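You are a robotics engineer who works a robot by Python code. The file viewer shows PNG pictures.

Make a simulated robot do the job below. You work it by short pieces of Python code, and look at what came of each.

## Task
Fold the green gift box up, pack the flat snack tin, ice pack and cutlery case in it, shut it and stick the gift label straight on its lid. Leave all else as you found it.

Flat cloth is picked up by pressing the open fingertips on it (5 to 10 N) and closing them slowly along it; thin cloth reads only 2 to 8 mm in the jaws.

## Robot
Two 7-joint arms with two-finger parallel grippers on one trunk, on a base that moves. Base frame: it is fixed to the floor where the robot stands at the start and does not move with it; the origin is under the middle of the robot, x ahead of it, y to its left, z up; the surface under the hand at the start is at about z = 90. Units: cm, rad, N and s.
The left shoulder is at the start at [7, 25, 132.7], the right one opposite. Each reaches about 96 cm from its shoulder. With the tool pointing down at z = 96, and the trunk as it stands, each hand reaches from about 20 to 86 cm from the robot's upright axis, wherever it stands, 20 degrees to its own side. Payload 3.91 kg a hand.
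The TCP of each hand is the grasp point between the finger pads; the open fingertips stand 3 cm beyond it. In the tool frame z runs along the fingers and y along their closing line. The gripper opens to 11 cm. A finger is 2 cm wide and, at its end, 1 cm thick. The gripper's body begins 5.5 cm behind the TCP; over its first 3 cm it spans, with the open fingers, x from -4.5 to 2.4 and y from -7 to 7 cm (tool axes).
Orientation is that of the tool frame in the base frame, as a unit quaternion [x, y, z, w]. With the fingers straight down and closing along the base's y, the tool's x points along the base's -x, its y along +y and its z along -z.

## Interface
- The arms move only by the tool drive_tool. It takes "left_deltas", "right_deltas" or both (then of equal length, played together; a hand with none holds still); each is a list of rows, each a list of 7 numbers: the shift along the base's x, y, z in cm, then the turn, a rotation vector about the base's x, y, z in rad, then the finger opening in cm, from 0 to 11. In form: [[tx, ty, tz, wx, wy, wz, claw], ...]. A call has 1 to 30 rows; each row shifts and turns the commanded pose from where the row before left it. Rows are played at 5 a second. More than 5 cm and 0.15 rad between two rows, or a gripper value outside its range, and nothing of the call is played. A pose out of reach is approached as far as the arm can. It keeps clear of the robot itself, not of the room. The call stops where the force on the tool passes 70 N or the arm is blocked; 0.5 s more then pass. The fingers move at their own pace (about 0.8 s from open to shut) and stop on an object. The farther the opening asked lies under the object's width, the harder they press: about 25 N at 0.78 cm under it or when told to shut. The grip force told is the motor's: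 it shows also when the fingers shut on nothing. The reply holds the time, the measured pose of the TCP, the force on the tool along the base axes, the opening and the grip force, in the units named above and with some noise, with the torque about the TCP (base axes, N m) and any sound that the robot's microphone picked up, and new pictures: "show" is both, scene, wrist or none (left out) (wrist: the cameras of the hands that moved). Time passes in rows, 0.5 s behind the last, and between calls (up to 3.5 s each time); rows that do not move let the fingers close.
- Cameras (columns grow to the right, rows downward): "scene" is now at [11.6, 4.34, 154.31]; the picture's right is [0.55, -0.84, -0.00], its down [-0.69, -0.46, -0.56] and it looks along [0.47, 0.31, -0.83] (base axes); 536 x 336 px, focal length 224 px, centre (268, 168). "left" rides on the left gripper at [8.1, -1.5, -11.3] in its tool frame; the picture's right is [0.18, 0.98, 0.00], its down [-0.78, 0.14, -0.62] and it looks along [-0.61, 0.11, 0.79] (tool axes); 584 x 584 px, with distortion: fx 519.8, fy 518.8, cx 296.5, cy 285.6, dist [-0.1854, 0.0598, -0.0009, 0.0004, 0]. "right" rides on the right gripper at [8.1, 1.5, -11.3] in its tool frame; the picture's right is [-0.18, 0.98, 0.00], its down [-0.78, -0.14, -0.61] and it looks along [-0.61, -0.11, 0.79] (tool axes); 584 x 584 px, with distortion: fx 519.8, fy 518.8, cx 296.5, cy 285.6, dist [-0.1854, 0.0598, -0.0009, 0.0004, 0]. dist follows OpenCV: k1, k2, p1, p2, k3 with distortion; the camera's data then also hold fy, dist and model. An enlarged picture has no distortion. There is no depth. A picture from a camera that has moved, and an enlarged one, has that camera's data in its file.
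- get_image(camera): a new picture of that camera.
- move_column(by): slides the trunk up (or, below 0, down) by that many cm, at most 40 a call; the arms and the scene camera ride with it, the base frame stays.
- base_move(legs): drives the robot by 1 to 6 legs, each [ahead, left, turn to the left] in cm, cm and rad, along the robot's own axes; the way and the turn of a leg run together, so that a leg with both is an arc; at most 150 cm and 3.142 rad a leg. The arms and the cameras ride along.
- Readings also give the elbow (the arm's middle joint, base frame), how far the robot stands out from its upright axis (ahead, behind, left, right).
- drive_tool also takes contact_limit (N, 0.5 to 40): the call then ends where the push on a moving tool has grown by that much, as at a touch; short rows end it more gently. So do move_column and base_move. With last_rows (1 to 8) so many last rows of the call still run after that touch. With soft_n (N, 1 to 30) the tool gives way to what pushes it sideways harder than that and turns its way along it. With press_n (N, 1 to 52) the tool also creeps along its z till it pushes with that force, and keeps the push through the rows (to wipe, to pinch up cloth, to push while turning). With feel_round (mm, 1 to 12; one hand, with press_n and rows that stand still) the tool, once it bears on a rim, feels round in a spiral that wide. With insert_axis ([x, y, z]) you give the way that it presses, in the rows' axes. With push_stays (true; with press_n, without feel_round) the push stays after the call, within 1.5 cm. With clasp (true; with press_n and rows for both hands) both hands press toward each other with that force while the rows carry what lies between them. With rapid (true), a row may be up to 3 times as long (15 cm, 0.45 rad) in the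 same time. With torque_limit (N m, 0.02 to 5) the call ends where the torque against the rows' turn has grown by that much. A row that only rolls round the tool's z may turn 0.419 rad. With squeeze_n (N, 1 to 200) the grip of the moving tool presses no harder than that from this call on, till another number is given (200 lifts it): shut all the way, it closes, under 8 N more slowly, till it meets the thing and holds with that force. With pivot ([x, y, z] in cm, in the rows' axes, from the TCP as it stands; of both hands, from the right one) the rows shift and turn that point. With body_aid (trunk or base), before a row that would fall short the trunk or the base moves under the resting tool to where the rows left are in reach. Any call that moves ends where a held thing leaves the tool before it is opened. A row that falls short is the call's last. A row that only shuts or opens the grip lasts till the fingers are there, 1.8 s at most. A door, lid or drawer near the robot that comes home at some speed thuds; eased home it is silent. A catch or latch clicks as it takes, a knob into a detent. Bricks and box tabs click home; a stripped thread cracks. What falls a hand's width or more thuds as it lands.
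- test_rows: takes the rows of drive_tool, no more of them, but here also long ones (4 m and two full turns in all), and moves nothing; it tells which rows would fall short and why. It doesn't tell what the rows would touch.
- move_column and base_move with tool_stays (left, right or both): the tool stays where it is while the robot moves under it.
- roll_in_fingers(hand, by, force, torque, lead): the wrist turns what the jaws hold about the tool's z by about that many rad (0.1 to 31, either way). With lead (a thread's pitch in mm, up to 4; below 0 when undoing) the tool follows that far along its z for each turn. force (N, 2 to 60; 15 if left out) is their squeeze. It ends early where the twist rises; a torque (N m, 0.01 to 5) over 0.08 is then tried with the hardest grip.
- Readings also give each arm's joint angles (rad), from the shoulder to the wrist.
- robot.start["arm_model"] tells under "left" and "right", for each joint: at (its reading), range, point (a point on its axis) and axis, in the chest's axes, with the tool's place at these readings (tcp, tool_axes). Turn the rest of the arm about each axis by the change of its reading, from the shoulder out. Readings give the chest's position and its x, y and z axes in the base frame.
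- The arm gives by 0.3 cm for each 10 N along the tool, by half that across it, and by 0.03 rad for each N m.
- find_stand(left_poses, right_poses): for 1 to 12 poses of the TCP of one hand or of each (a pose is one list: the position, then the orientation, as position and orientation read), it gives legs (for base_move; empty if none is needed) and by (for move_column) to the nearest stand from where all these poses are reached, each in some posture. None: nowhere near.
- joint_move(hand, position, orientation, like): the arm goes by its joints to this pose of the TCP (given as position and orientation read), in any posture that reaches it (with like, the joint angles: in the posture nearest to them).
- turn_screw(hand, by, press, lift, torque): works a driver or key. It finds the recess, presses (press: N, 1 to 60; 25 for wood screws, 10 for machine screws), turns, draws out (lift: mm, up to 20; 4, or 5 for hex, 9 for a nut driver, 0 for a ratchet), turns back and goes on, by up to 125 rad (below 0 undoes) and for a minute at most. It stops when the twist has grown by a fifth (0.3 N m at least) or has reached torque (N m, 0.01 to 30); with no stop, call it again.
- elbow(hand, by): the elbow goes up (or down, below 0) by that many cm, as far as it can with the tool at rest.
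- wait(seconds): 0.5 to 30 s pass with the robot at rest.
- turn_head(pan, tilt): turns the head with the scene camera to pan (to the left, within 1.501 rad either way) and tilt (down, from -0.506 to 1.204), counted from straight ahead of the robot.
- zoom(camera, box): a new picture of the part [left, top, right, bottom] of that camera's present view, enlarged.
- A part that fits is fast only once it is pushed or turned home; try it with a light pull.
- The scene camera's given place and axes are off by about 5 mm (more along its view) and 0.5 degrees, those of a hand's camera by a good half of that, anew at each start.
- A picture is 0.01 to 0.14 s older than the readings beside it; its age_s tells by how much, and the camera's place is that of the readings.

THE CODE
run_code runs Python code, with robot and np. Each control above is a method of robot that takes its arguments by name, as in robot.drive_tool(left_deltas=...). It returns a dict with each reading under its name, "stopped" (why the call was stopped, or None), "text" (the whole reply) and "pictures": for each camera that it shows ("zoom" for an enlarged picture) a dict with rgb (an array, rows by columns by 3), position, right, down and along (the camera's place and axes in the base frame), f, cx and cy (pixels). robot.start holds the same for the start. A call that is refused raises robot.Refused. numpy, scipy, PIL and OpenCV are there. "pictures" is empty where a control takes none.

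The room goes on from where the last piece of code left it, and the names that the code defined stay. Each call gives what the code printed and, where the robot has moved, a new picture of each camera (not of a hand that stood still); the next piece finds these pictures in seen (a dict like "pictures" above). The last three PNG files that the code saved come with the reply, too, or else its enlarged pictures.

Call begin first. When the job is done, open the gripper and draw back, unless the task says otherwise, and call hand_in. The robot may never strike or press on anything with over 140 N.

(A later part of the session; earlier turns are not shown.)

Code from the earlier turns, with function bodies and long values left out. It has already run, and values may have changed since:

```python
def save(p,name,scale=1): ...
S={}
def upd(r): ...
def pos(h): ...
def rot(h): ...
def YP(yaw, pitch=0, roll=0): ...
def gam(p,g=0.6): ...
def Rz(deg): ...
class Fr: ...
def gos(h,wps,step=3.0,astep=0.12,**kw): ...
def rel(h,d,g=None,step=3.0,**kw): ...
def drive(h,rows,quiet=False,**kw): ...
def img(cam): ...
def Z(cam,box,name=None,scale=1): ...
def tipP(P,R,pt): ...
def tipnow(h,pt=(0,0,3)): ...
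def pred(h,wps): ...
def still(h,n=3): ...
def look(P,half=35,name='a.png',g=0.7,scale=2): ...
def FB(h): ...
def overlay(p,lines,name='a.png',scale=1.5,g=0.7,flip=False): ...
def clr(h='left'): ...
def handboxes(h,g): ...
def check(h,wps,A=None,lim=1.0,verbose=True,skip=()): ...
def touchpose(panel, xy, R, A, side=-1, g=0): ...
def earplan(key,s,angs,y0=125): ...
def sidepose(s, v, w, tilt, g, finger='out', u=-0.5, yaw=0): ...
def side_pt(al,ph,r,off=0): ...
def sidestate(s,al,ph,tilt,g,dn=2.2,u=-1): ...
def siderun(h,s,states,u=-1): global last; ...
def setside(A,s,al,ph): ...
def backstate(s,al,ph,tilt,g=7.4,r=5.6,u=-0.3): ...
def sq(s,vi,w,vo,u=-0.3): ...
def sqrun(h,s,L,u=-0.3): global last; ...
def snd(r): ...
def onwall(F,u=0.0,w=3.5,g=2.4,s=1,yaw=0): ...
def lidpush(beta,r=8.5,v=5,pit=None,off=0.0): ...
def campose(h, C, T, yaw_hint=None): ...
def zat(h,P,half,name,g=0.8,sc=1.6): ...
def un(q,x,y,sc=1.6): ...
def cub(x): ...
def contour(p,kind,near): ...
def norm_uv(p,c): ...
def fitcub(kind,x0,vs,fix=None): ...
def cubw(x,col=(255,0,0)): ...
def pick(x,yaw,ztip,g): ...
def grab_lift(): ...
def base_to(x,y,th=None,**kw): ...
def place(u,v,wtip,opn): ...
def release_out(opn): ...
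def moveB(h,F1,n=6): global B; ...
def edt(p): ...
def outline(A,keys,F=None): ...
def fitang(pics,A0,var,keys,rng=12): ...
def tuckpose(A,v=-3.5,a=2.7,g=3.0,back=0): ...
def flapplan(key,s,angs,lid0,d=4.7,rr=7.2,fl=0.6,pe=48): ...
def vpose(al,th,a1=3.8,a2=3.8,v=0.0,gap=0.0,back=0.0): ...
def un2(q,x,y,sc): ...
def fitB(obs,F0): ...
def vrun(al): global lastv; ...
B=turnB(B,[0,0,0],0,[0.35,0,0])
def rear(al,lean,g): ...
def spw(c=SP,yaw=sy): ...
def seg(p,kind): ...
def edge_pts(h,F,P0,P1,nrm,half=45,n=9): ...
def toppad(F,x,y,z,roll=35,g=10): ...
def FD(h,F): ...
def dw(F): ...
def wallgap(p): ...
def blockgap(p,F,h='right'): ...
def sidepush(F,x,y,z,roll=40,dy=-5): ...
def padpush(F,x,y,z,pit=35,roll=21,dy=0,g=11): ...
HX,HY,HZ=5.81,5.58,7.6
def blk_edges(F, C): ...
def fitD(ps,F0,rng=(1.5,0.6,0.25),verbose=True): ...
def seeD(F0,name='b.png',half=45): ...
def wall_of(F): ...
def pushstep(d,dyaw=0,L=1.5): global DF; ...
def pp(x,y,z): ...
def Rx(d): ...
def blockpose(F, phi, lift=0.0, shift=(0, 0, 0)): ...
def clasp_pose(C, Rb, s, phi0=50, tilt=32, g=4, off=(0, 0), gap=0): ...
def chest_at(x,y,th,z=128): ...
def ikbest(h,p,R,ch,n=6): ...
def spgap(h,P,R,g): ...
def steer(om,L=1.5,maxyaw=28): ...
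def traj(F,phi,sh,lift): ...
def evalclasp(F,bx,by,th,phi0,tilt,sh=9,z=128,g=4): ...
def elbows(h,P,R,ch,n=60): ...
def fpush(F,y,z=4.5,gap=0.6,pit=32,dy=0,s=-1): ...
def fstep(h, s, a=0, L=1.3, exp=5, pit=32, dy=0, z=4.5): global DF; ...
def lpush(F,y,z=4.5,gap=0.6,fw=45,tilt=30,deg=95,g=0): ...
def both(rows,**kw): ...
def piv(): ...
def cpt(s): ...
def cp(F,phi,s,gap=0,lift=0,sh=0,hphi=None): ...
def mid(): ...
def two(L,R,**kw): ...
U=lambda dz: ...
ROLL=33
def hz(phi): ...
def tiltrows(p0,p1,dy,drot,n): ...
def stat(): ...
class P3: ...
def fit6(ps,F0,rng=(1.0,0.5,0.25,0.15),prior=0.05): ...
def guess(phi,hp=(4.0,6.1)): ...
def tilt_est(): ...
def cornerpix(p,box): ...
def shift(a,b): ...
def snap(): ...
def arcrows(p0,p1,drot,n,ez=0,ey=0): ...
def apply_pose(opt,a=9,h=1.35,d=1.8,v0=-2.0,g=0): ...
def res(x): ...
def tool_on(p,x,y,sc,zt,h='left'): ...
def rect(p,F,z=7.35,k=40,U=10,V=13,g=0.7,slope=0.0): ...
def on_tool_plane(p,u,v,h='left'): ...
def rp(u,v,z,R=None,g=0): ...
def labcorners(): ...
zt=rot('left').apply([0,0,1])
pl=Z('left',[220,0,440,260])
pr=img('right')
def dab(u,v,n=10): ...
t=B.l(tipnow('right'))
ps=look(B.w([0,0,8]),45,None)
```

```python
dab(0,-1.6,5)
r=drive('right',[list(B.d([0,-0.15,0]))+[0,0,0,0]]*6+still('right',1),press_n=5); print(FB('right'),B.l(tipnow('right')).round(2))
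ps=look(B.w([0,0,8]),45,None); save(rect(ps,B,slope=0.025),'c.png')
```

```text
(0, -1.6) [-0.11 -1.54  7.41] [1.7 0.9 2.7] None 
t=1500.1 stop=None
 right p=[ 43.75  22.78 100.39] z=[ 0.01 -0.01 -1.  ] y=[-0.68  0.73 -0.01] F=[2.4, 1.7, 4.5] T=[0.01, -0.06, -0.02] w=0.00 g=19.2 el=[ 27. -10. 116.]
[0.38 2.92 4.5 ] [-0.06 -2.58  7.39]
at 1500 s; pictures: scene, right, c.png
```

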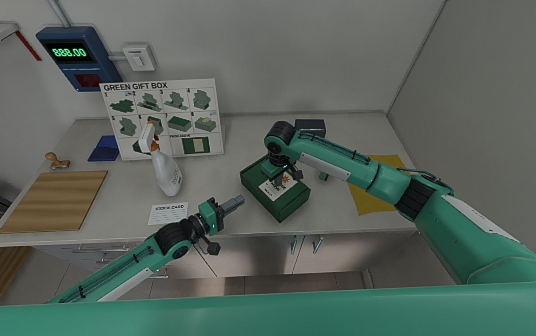

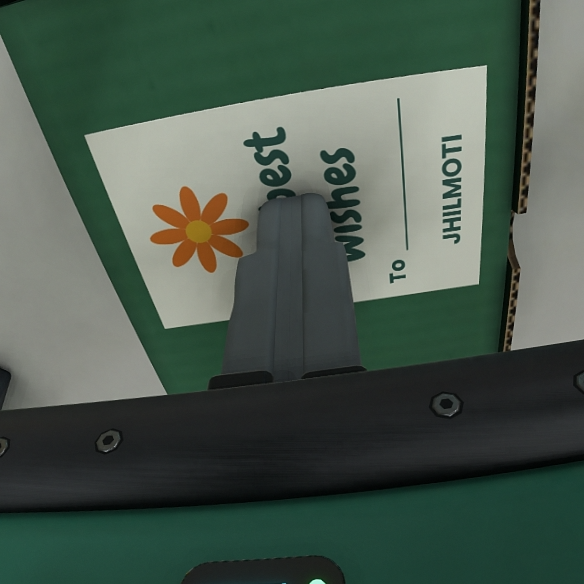

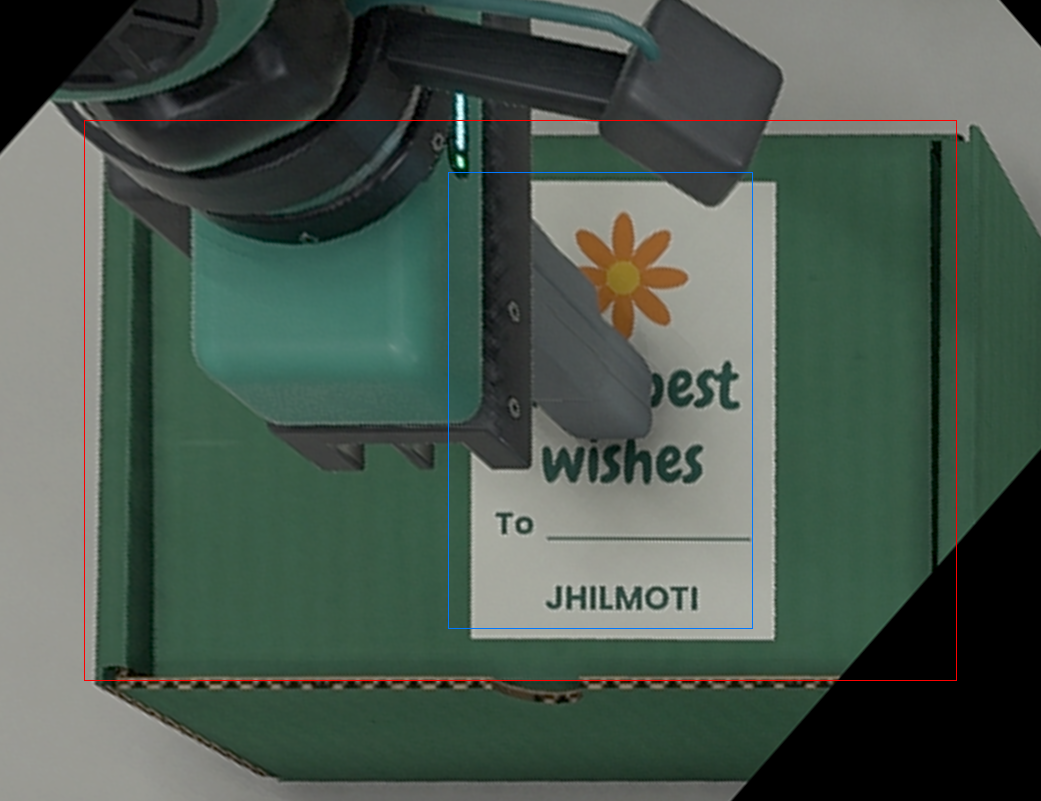

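```python
r=rel('right',[0,0,3],step=0.8,quiet=True)
B=Fr(*B.w([-0.1,-0.6,0])[:2],B.deg)
W=[(np.array([50,14,114.]),YP(20,5),0),(np.array([60,0,112.]),YP(0,10,20),5.0)]; check('right',W); r=gos('right',W,step=3)
W=[(pos('left')+[0,0,8],rot('left'),0.55),(np.array([41,27,115.]),YP(42.8,0,-40),5),(np.array([50,24,115.]),YP(0,5,-25),5),(np.array([58,25,112.]),YP(0,0,-28),5.0)]
check('left',W); pred('left',W); r=gos('left',W,step=3); print(clr())
ps=look(B.w([0,0,8]),45,None); save(rect(ps,B,slope=0.025),'c.png')
```

```text
check right ikerr 0.0 elbow y -21 bottle 41 {}
t=1505.3 stop=None
 right p=[ 59.93   0.09 112.15] z=[ 0.16  0.34 -0.93] y=[-0.05  0.94  0.34] F=[0.2, 0.6, 0.6] T=[0.02, -0.01, -0.02] w=4.99 g=0.1 el=[ 24. -23. 122.]
check left ikerr 0.0 elbow y 56 bottle 17 {}
 pred left err 0.00 q [ 0.07  0.75 -0.67  2.22  0.62 -0.28  1.58] elbow [ -6.  76. 110.] wrist [ 20.  50. 113.] bottle 31.2
 pred left err 0.00 q [ 0.68  0.35 -0.82  2.04  0.71 -1.46  1.79] elbow [ 16.  63. 111.] wrist [ 33.  36. 130.] bottle 27.1
 pred left err 0.00 q [ 1.02  0.22 -0.95  1.49  1.15 -1.54  0.93] elbow [ 26.  59. 120.] wrist [ 49.  32. 132.] bottle 20.6
 pred left err 0.00 q [ 1.09  0.11 -0.92  1.07  1.24 -1.49  0.67] elbow [ 28.  55. 122.] wrist [ 58.  34. 129.] bottle 19.6
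t=1510.8 stop=None
 left p=[ 58.14  25.06 111.94] z=[-0.   -0.47 -0.88] y=[ 0.01  0.88 -0.47] F=[0.2, 0.1, 0.9] T=[0.01, -0.01, 0.01] w=5.04 g=0.1 el=[ 28.  55. 122.]
(17.0, 32.3)
at 1511 s; pictures: scene, right, left, c.png
```

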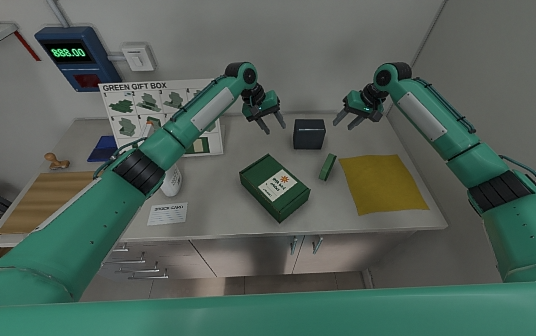

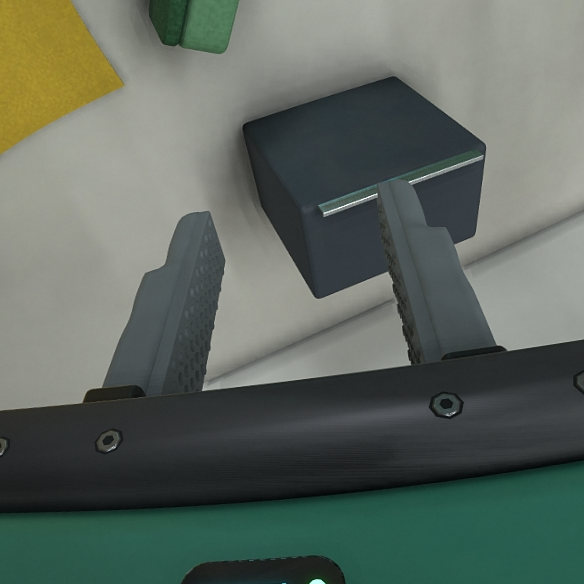

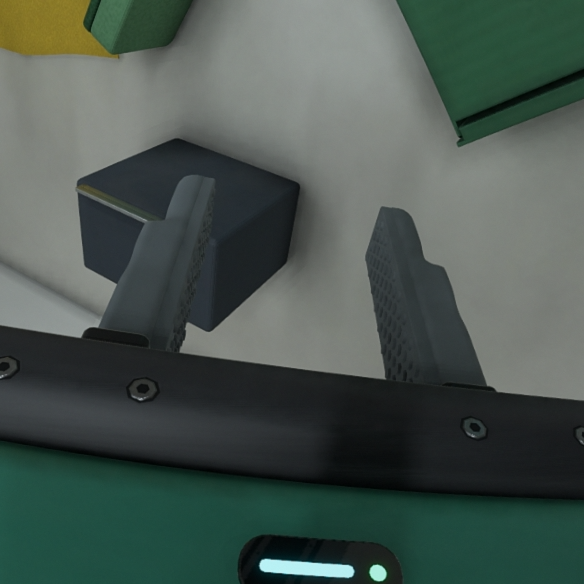

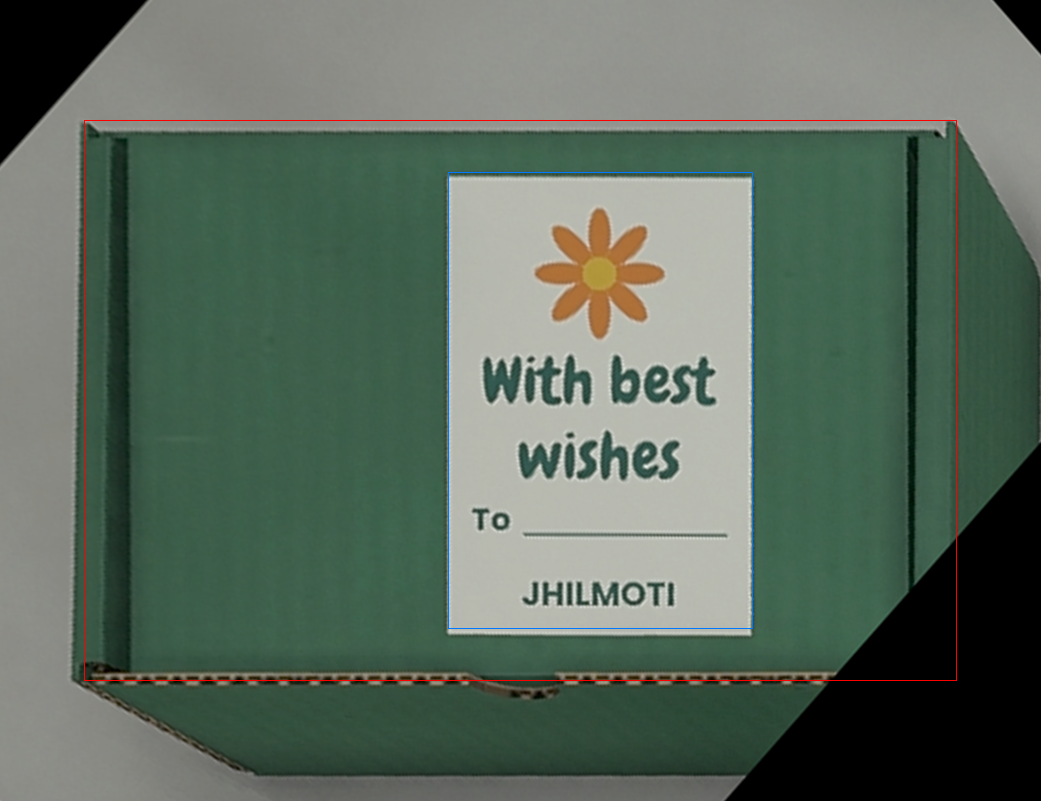

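```python
r=upd(robot.elbow(hand='right',by=-7)); print(S['right_elbow'])
base_to(-1.7,17.7,0.066); r=upd(robot.move_column(by=-4)); print(pos('left'),pos('right'),S['left_elbow'],S['right_elbow'],clr())
G0=P3([67.1,9.8,90+HY],Rz(91.3)*Rx(90))
pr=img('right'); pl=img('left'); ps=look(G0.w([0,0,3.8]),40,None)
def fitS(ps_,G):
    f=lambda x:P3([x[0],x[1],90+HY],Rz(x[2])*Rx(90))
    G6=fit6(ps_,G,prior=0.3); return G6
G6=fitS([pr,pl,ps],G0); print(G6.o)
overlay(pl,dw(G6),'a.png',1.5,flip=True); overlay(ps,dw(G6),'b.png',2)
```

```text
[23.71, -15.55, 114.67]
base None [-1.7, 17.71, 0.063]
[ 68.94  18.39 108.07] [ 70.89  -6.77 108.21] [39.15, 48.66, 117.83] [34.64, -21.81, 110.77] (15.2, 40.2)
n 174 med 0.029 ypr [91.7 -1.8 89.6] tips [9.63 8.62 2.22] [-17.68   9.82   3.96] edge z -0.09 -0.46
[67.07  9.77 95.3 ]
at 1515 s; pictures: scene, right, left, a.png, b.png
```

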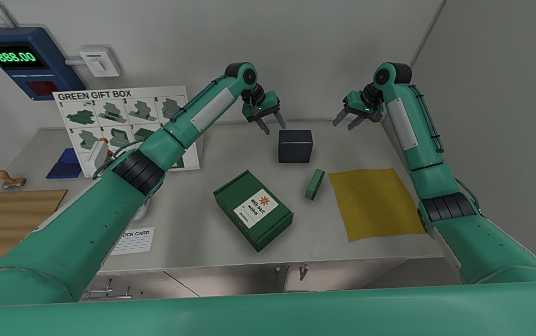

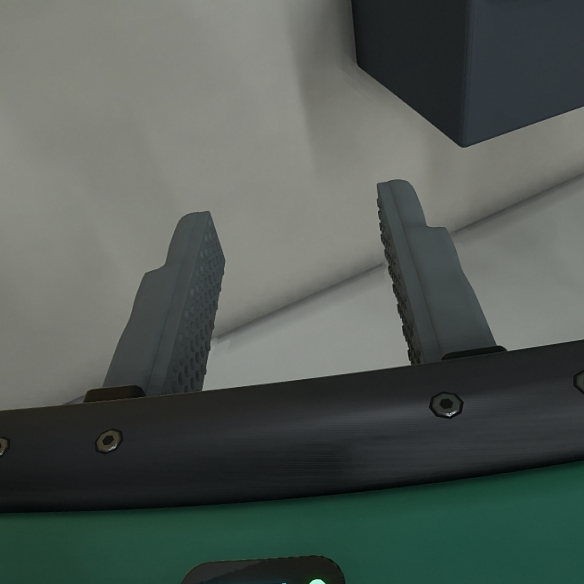

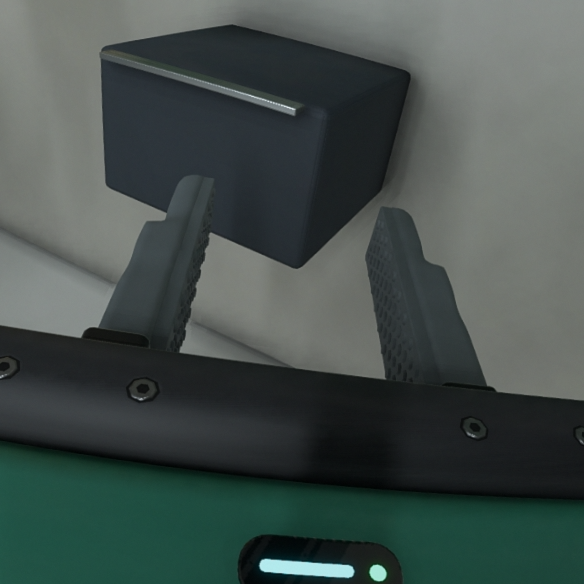

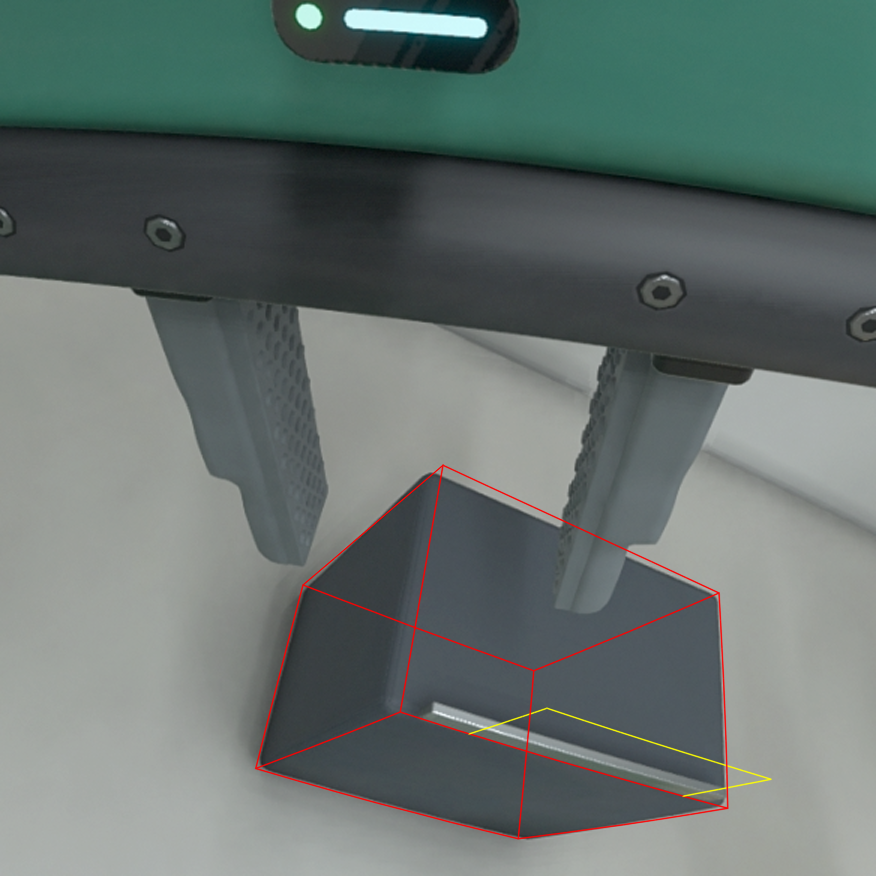

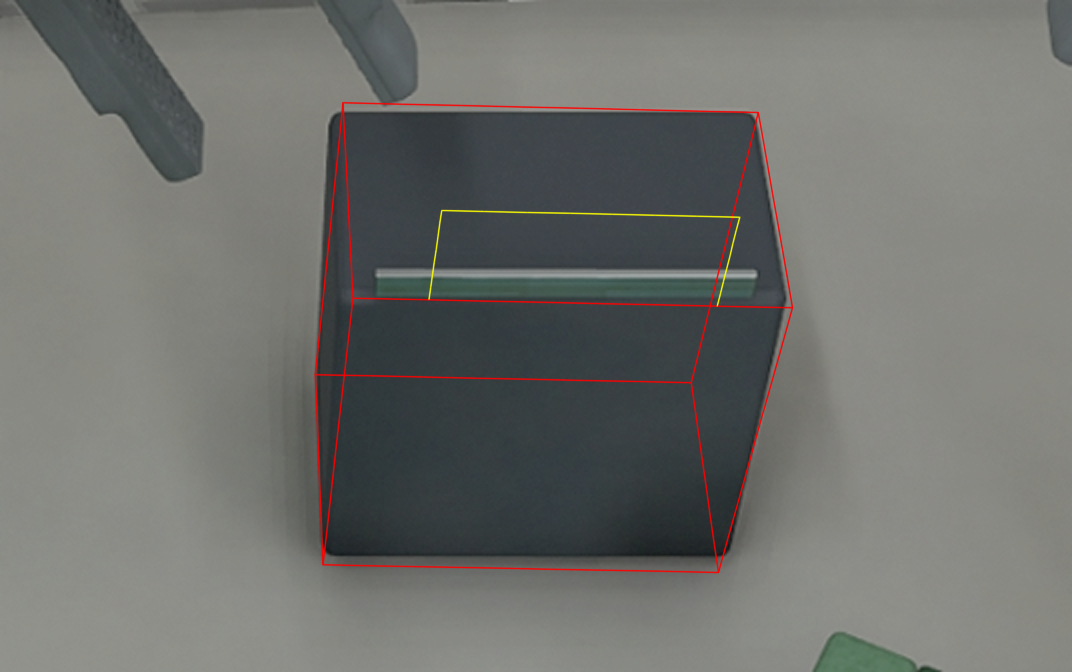

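```python
DF=Fr(67.15,9.82,91.3); xa=DF.d([1,0,0]); ya=DF.d([0,1,0]); GC=5.0; Z6=[0,0,0,0,0,0,GC]
def sp_(s,gap,dz=0,pit=-6):
    R=DF.R*Rx(-pit)*YP(-90,0,-s*ROLL); P=DF.w([s*(HX+gap),-5.6,9.05+dz]); return (P-R.apply(cpt(s)),R,GC)
for h,s in(('left',1),('right',-1)):
    W=[sp_(s,2.5,4),sp_(s,0.8,0.8)]; check(h,W); r=gos(h,W,step=2,quiet=True); r=gos(h,[sp_(s,0.7)],step=0.4,contact_limit=4,quiet=True); print(DF.l(tipnow(h,cpt(s))),r['stopped'])
two([Z6]*8,[Z6]*8,clasp=True,press_n=12,pivot=piv())
two([Z6]*5,[Z6]*5,clasp=True,press_n=32,pivot=piv()); stat()
hp=DF.l(mid()); RH=np.hypot(hp[1],hp[2]); AL0=np.degrees(np.arctan2(-hp[1],hp[2])); print(RH,AL0)
p=look(mid()-[2,0,2],38,'a.png')
```

```text
check left ikerr 0.0 elbow y 42 bottle 17 {}
[ 6.54 -5.71  9.09] None
check right ikerr 0.0 elbow y -20 bottle 64 {}
[-6.42 -5.44  9.11] None
L [-2.7  9.5  0.5] [ 5.84 -5.72  9.1 ] w 5.18  R [ -1.8 -14.2   1.5] [-6.06 -5.37  9.21] w 5.23 None 
L [-4.4 28.8  2.3] [ 5.6  -5.73  9.09] w 5.53  R [ -2.  -33.9   1.7] [-5.77 -5.37  9.25] w 5.62 None 
   hinge [72.7   9.86 99.17] pitch -6.3 el [ 40.  40. 121.] [ 39. -13. 113.] q4 0.583 0.99 24.0
10.72062651489861 31.19576543818146
at 1525 s; pictures: scene, right, left, a.png
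```

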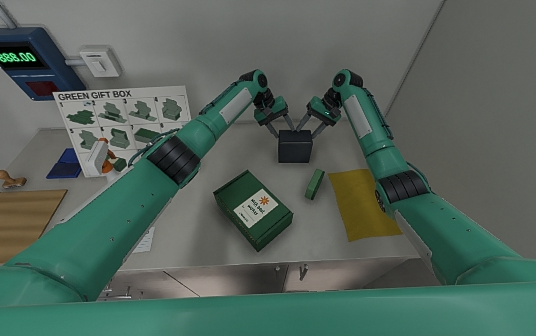

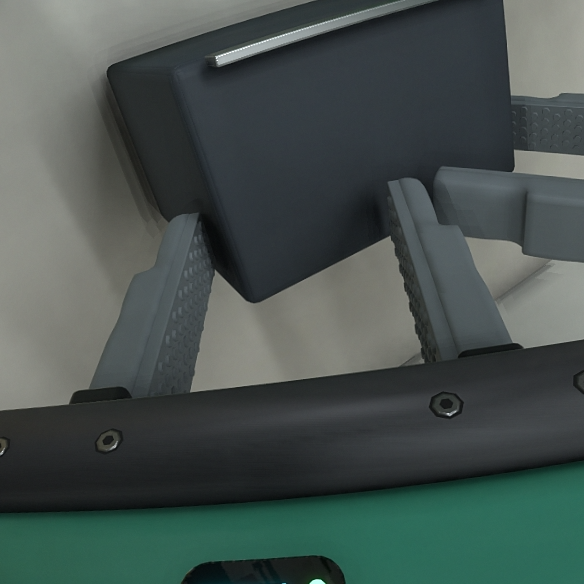

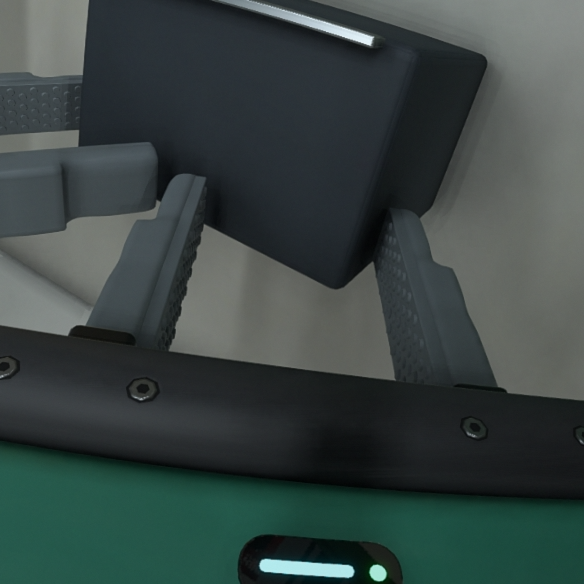

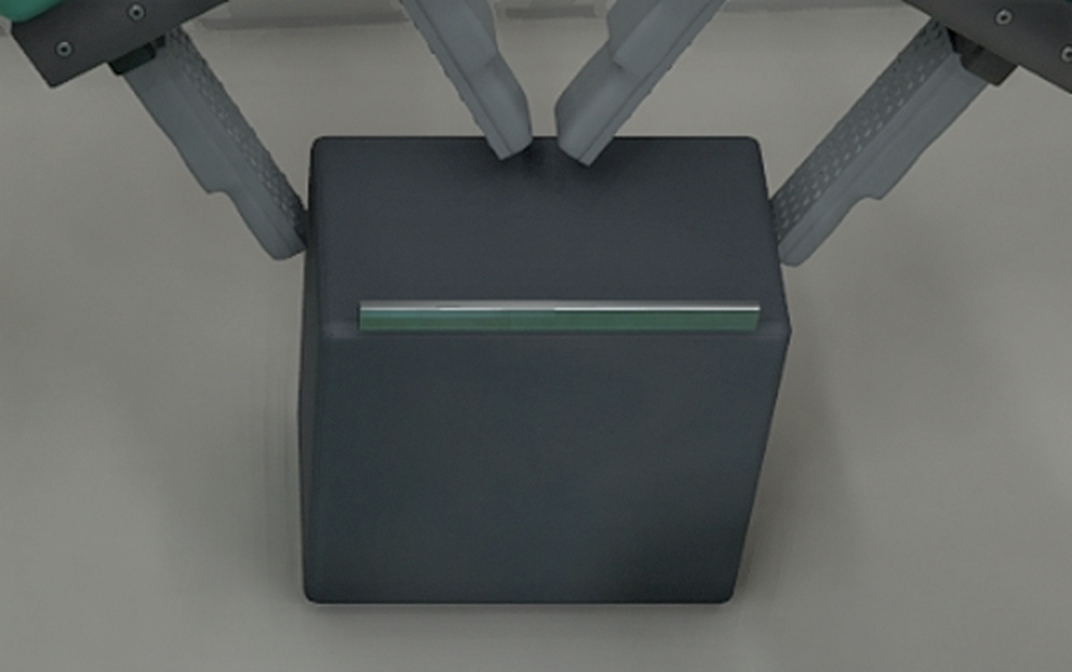

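```python
R_=[list(ya*0.2+[0,0,0.2])+[0,0,0,GC]]*2+arcrows(90,74,-4,8)+[Z6]*2
r=two(R_,R_,clasp=True,press_n=34,pivot=piv()); stat()
R_=arcrows(74,59,-4,7,ez=0.1)+[Z6]*2
r=two(R_,R_,clasp=True,press_n=36,pivot=piv()); stat()
p=look(mid()-[2,0,2],38,'a.png')
```

```text
L [ 1.2 32.8 -4. ] [ 5.66 -2.89 10.36] w 5.59  R [  0.3 -34.9  -5.1] [-5.61 -2.37 10.46] w 5.69 None 
   hinge [ 69.78   9.91 100.41] pitch -2.0 el [ 39.  45. 117.] [ 36. -15. 109.] q4 0.953 1.255 18.5
L [ 2.9 35.3 -6.9] [ 5.7  -0.19 10.67] w 5.69  R [  0.7 -37.7  -4.5] [-5.65  0.34 10.93] w 5.75 None 
   hinge [ 67.07   9.84 100.8 ] pitch 1.8 el [ 38.  48. 114.] [ 34. -16. 107.] q4 1.178 1.44 16.5
at 1532 s; pictures: scene, right, left, a.png
```

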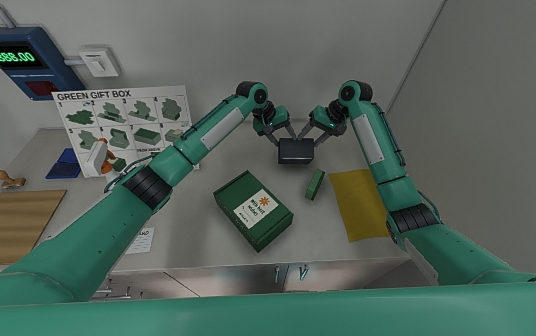

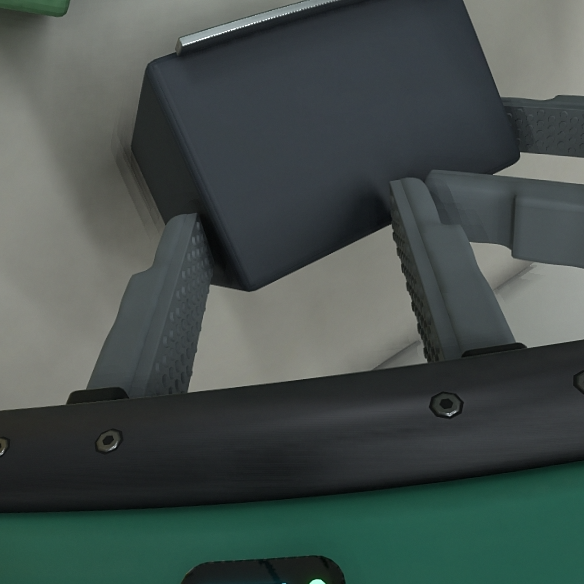

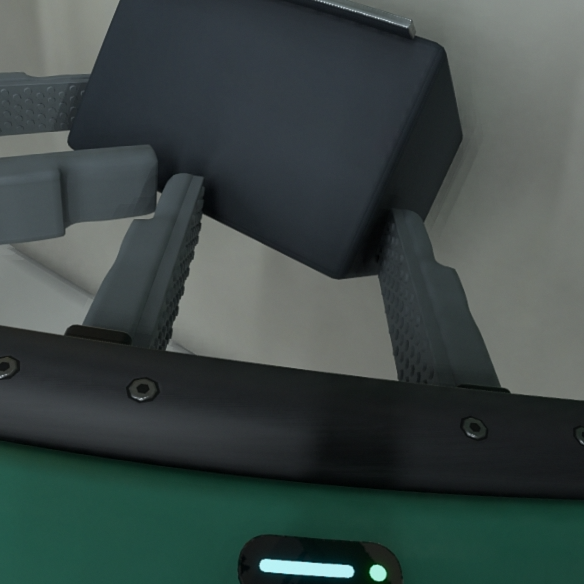

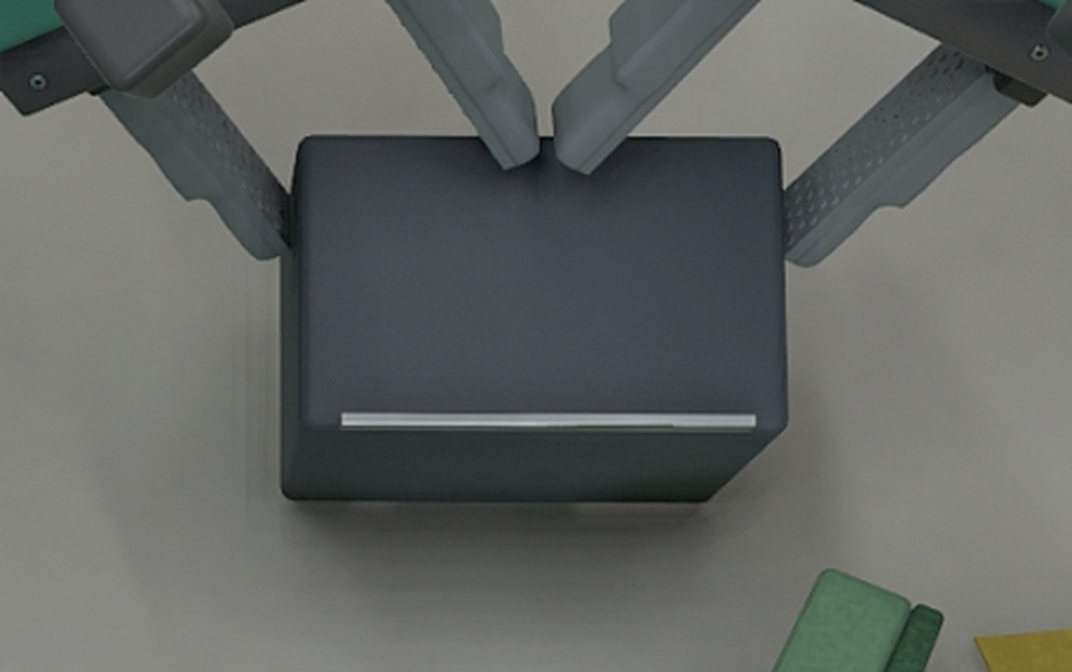

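```python
a0=snap()
R_=[[0,0,0.22,0,0,0,GC]]*5+[Z6]*2
r=two(R_,R_,clasp=True,press_n=39,pivot=piv()); stat(); b=snap(); print(shift(a0[0],b[0]),shift(a0[1],b[1]))
if max(S['left_wrist_force'][2],S['right_wrist_force'][2])<-7:
    R_=[list(-ya*0.9)+list(-xa*np.radians(1.2))+[GC]]*10+[[0,0,-0.25,0,0,0,GC]]*4+[Z6]*2
    r=two(R_,R_,clasp=True,press_n=39,pivot=piv()); stat(); b=snap(); print(shift(a0[0],b[0]),shift(a0[1],b[1]))
p=look(mid()-[2,0,2],38,'a.png')
```

```text
L [ -0.9  39.3 -11. ] [ 5.71 -0.13 11.52] w 5.82  R [  0.3 -39.  -10.2] [-5.6   0.41 11.88] w 5.84 None 
   hinge [ 67.01   9.87 101.7 ] pitch 1.7 el [ 38.  47. 115.] [ 34. -16. 107.] q4 1.19 1.452 16.6
[2.6 0.4] [-1.7  1.2]
L [ 0.8 39.3 -3.5] [ 5.74 -8.91 10.98] w 5.68  R [ -0.9 -38.8   1.4] [-5.66 -8.52 11.13] w 5.75 None 
   hinge [ 75.86  10.06 101.05] pitch 13.9 el [ 39.  44. 118.] [ 37. -14. 110.] q4 0.908 1.227 19.6
[12.9  4.3] [-13.8   7. ]
at 1540 s; pictures: scene, right, left, a.png
```

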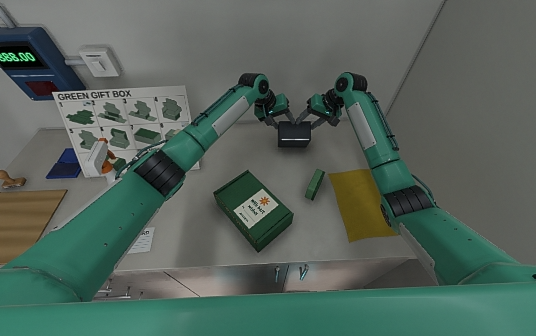

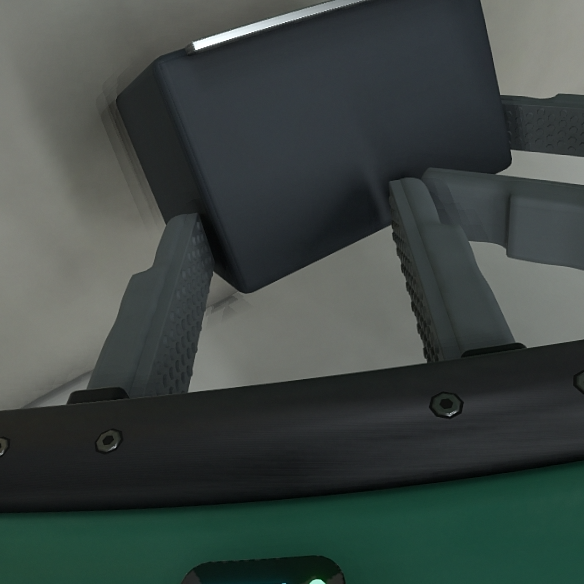

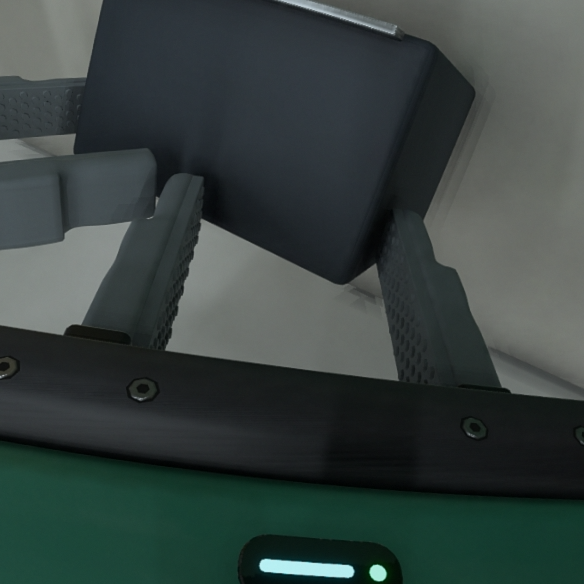

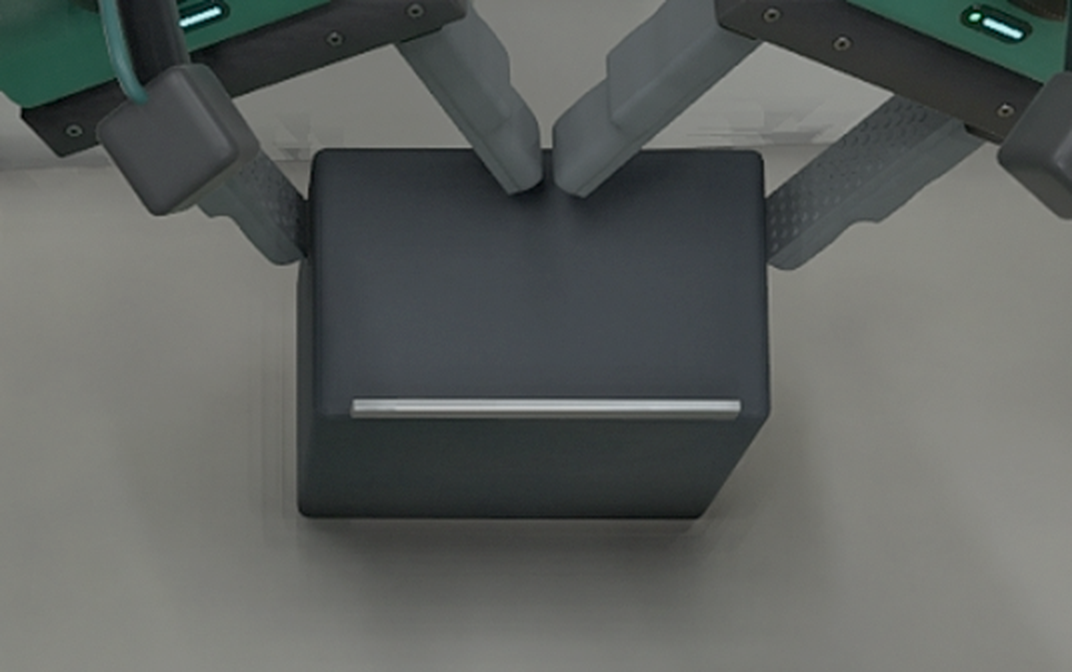

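```python
RH=11.05; AL0=31.3
R_=arcrows(59,35,-6,12,ez=0.35)+[Z6]*2
r=two(R_,R_,clasp=True,press_n=36,pivot=piv()); stat()
if not r['bad']:
    R_=arcrows(35,12,-7,12)+[Z6]*2
    r=two(R_,R_,clasp=True,press_n=34,pivot=piv()); stat()
p=look(mid()-[0,0,2],38,'a.png')
```

```text
L [ 0.1 35.3 -5.2] [ 5.81 -4.55 10.14] w 5.66  R [  0.1 -35.7  -4.8] [-5.69 -4.09 10.39] w 5.7 None 
   hinge [ 71.46   9.98 100.26] pitch 19.6 el [ 36.  49. 113.] [ 32. -17. 106.] q4 1.239 1.491 16.1
L [-2.9 34.7 -2.6] [ 5.83 -0.87  7.96] w 5.63  R [ -1.7 -33.9  -2.8] [-5.66 -0.38  7.79] w 5.64 None 
   hinge [67.77  9.92 97.87] pitch 26.8 el [ 33.  51. 110.] [ 26. -18. 103.] q4 1.431 1.663 17.1
at 1549 s; pictures: scene, right, left, a.png
```

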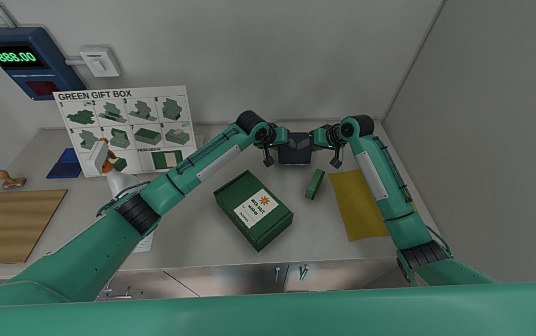

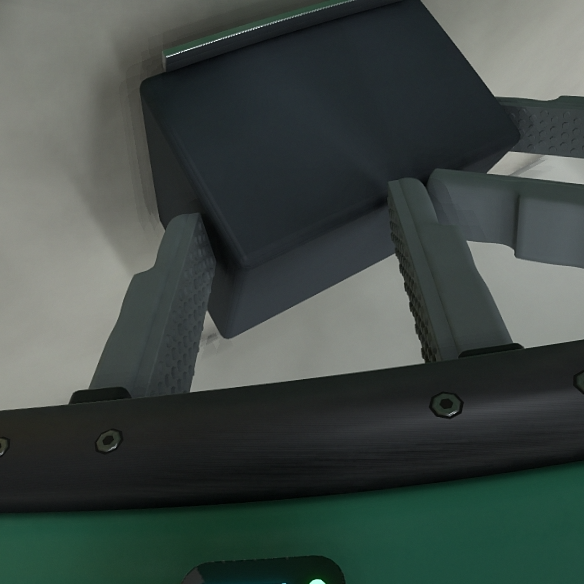

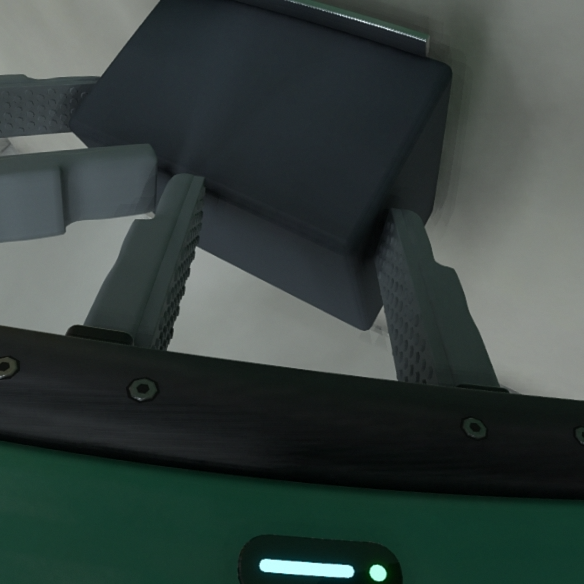

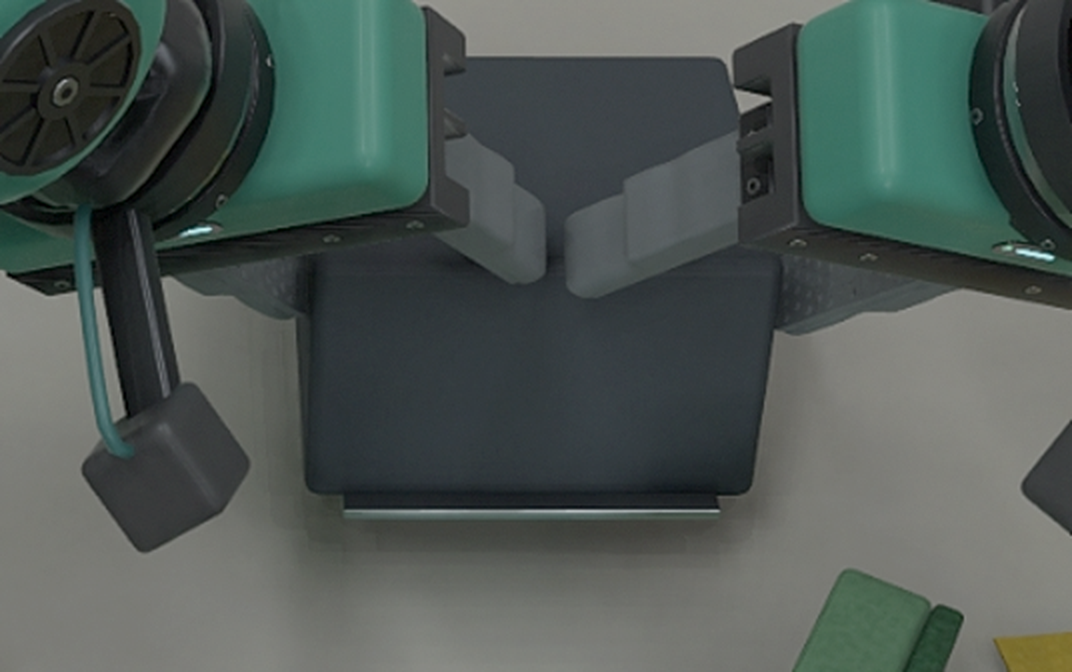

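```python
R_=arcrows(12,1,-4,7)+[Z6]*2
r=two(R_,R_,clasp=True,press_n=28,pivot=piv()); stat()
for i in range(5):
    if S['left_wrist_force'][2]+S['right_wrist_force'][2]>1.5: break
    R_=[list(ya*0.12+[0,0,-0.25])+[0,0,0,GC],Z6]
    r=two(R_,R_,clasp=True,press_n=22,pivot=piv()); stat()
r=two([Z6]*6,[Z6]*6,clasp=True,press_n=5,pivot=piv()); stat()
r=two([list(xa*0.3)+[0,0,0,GC]]*4+[Z6],[list(-xa*0.3)+[0,0,0,GC]]*4+[Z6])
F0=Fr(*(mid()-ya*3.9)[:2],91.5)
r=two([list(xa*0.4+[0,0,1.5])+[0,0,0,GC]]*4+[Z6],[list(-xa*0.4+[0,0,1.5])+[0,0,0,GC]]*4+[Z6])
pr=img('right'); pl=img('left'); DF=fitD([pr,pl],F0,rng=(1.0,0.5,0.25))
overlay(pr,dw(DF),'a.png',1.5,flip=True); print(clr())
```

```text
L [-2.8 26.6 -2.3] [5.92 0.58 6.14] w 5.49  R [ -2.6 -29.1  -5.1] [-5.83  1.15  6.31] w 5.55 None 
   hinge [66.29  9.85 96.23] pitch 30.3 el [ 31.  52. 108.] [ 24. -19. 101.] q4 1.496 1.714 18.3
L [-1.5 23.5 -3.1] [5.84 0.66 5.95] w 5.46  R [ -3.1 -24.3  -4.1] [-5.73  1.15  5.97] w 5.46 None 
   hinge [66.24  9.86 95.96] pitch 30.3 el [ 31.  52. 108.] [ 24. -19. 101.] q4 1.497 1.712 18.3
L [ 1.9 22.  -0.7] [5.99 0.64 5.79] w 5.42  R [ -2.9 -22.   -1.3] [-5.78  1.2   5.81] w 5.41 None 
   hinge [66.23  9.91 95.8 ] pitch 30.6 el [ 31.  52. 107.] [ 24. -19. 101.] q4 1.497 1.712 18.3
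L [ 2.5 21.2  5.2] [6.   0.62 5.79] w 5.37  R [  1.1 -21.4   1.4] [-5.79  1.21  5.8 ] w 5.42 None 
   hinge [66.23  9.9  95.79] pitch 30.9 el [ 31.  52. 107.] [ 23. -19. 101.] q4 1.499 1.716 18.5
L [1.9 5.9 0.6] [5.98 1.03 5.54] w 5.12  R [ 1.8 -6.  -0.6] [-5.96  1.48  5.72] w 5.14 None 
   hinge [65.9   9.8  95.63] pitch 30.9 el [ 30.  53. 107.] [ 23. -19. 101.] q4 1.504 1.709 18.4
L [ 0.1 -0.2  0.4] [6.85 1.22 5.54] w 5.03  R [ 0.  -0.3 -0.7] [-6.89  1.24  5.66] w 5.04 None 
L [ 0.3 -0.1  0.1] [ 8.42  1.02 11.53] w 5.03  R [ 0.6  0.  -0.5] [-8.41  1.32 11.71] w 5.04 None 
fitD [69.82  9.98 92.1 ] n 77 med 0.053
(15.2, 35.3)
at 1560 s; pictures: scene, right, left, a.png
```

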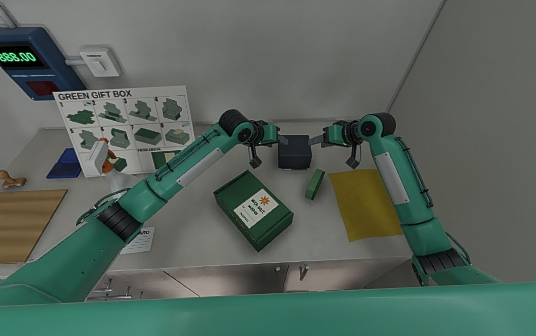

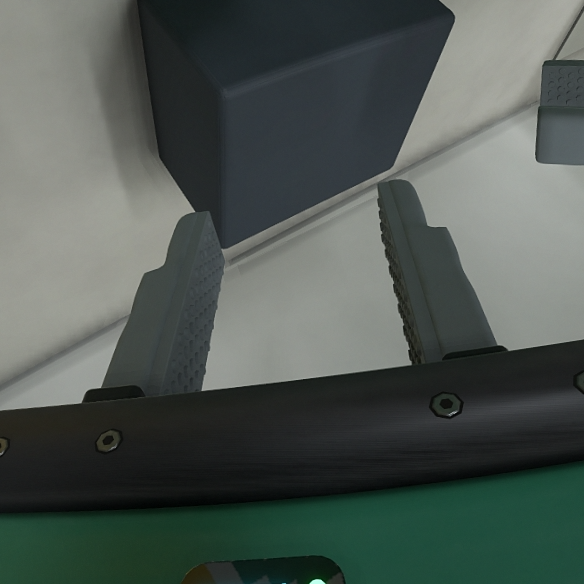

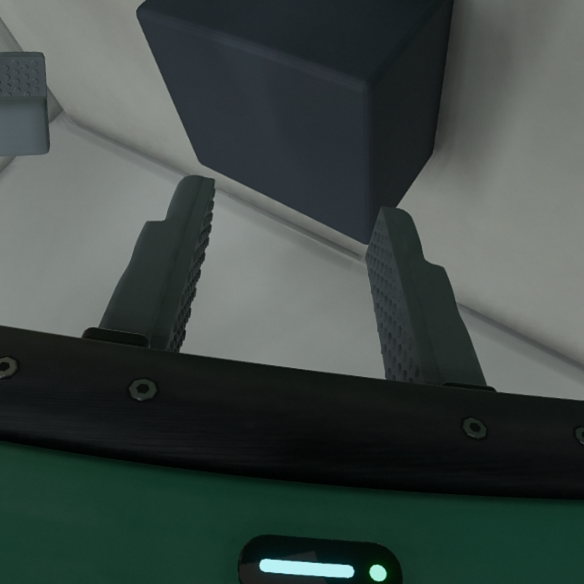

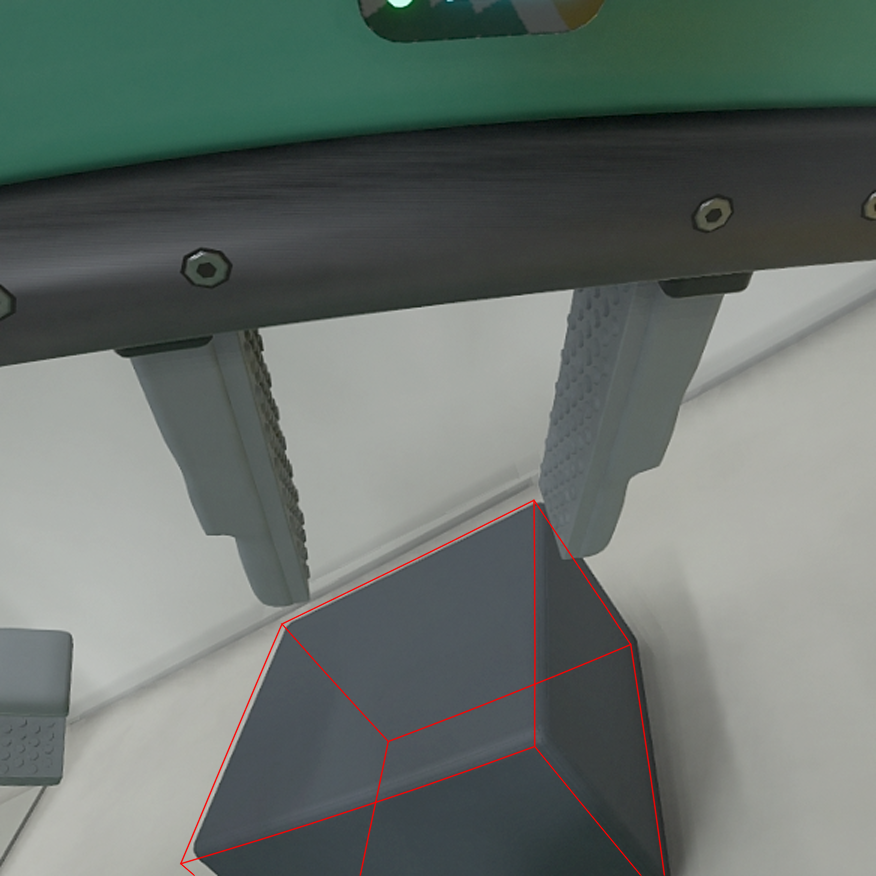

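```python
W=[(pos('left')+[-2,3,9],rot('left'),5),(np.array([45,36,118.]),YP(0,15,-10),8),(np.array([30,38,116.]),YP(0,10,0),8)]
e=check('left',W); pred('left',W)
if e[2]>10.5: r=gos('left',W,step=3); print(clr())
def tpush(F,o,adv=0.0,z=4.3,lead=0,tilt=18):
    hd=F.deg-90; lean=np.clip((-hd-15)*0.45,0,32)
    R=Rz(hd+lead)*Rx(lean)*YP(0,tilt); return (tipP(F.w([o,HY+0.25-adv,z]),R,(-1,0,3)),R,0)
W=[(pos('right')+[0,0,5],rot('right'),0),tpush(DF,3.2,-1.5,12),tpush(DF,3.2,-0.6,4.3)]
check('right',W); pred('right',W); print([spgap('right',*w) for w in W])
```

```text
check left ikerr 6.1 elbow y 56 bottle 11 {}
 pred left err 0.00 q [ 0.88  0.36 -0.86  1.77  0.9  -1.26  0.82] elbow [ 33.  57. 112.] wrist [ 54.  31. 128.] bottle 15.3
 pred left err 0.00 q [ 0.92  0.69 -0.79  2.26  1.16 -1.86  1.14] elbow [ 28.  69. 117.] wrist [ 40.  39. 136.] bottle 17.5
 pred left err 6.10 q [ 1.03  0.76 -1.01  2.48  1.35 -1.98  1.48] elbow [ 28.  71. 121.] wrist [ 32.  37. 135.] bottle 20.2
t=1563.7 stop=None
 left p=[ 34.86  37.31 116.9 ] z=[ 0.2  -0.05 -0.98] y=[ 0.01  1.   -0.05] F=[0.5, 0.5, -0.2] T=[0.02, 0.0, -0.03] w=8.04 g=0.0 el=[ 28.  74. 126.]
  | left hand out of reach, approached as far as the arm can: row 17 (row 17: joint 4 at its end (1 is at the shoulder); short by 2.4 cm and 0.035 rad)
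(19.7, 27.1)
check right ikerr 0.0 elbow y -20 bottle 50 {}
 pred right err 0.00 q [ 0.51  0.42 -0.24  1.81  0.92 -1.48  0.35] elbow [ 28. -21. 104.] wrist [ 56.  -9. 124.] bottle 72.4
 pred right err 0.00 q [ 0.69  0.21 -0.69  1.73  0.4  -1.88  0.77] elbow [ 33. -12. 106.] wrist [ 55.  13. 123.] bottle 51.1
 pred right err 0.00 q [ 0.61  0.22 -0.73  1.61  0.36 -1.7   0.75] elbow [ 31. -13. 104.] wrist [ 56.  13. 115.] bottle 50.9
[9.0, 9.0, 5.4]
at 1564 s; pictures: scene, left
```

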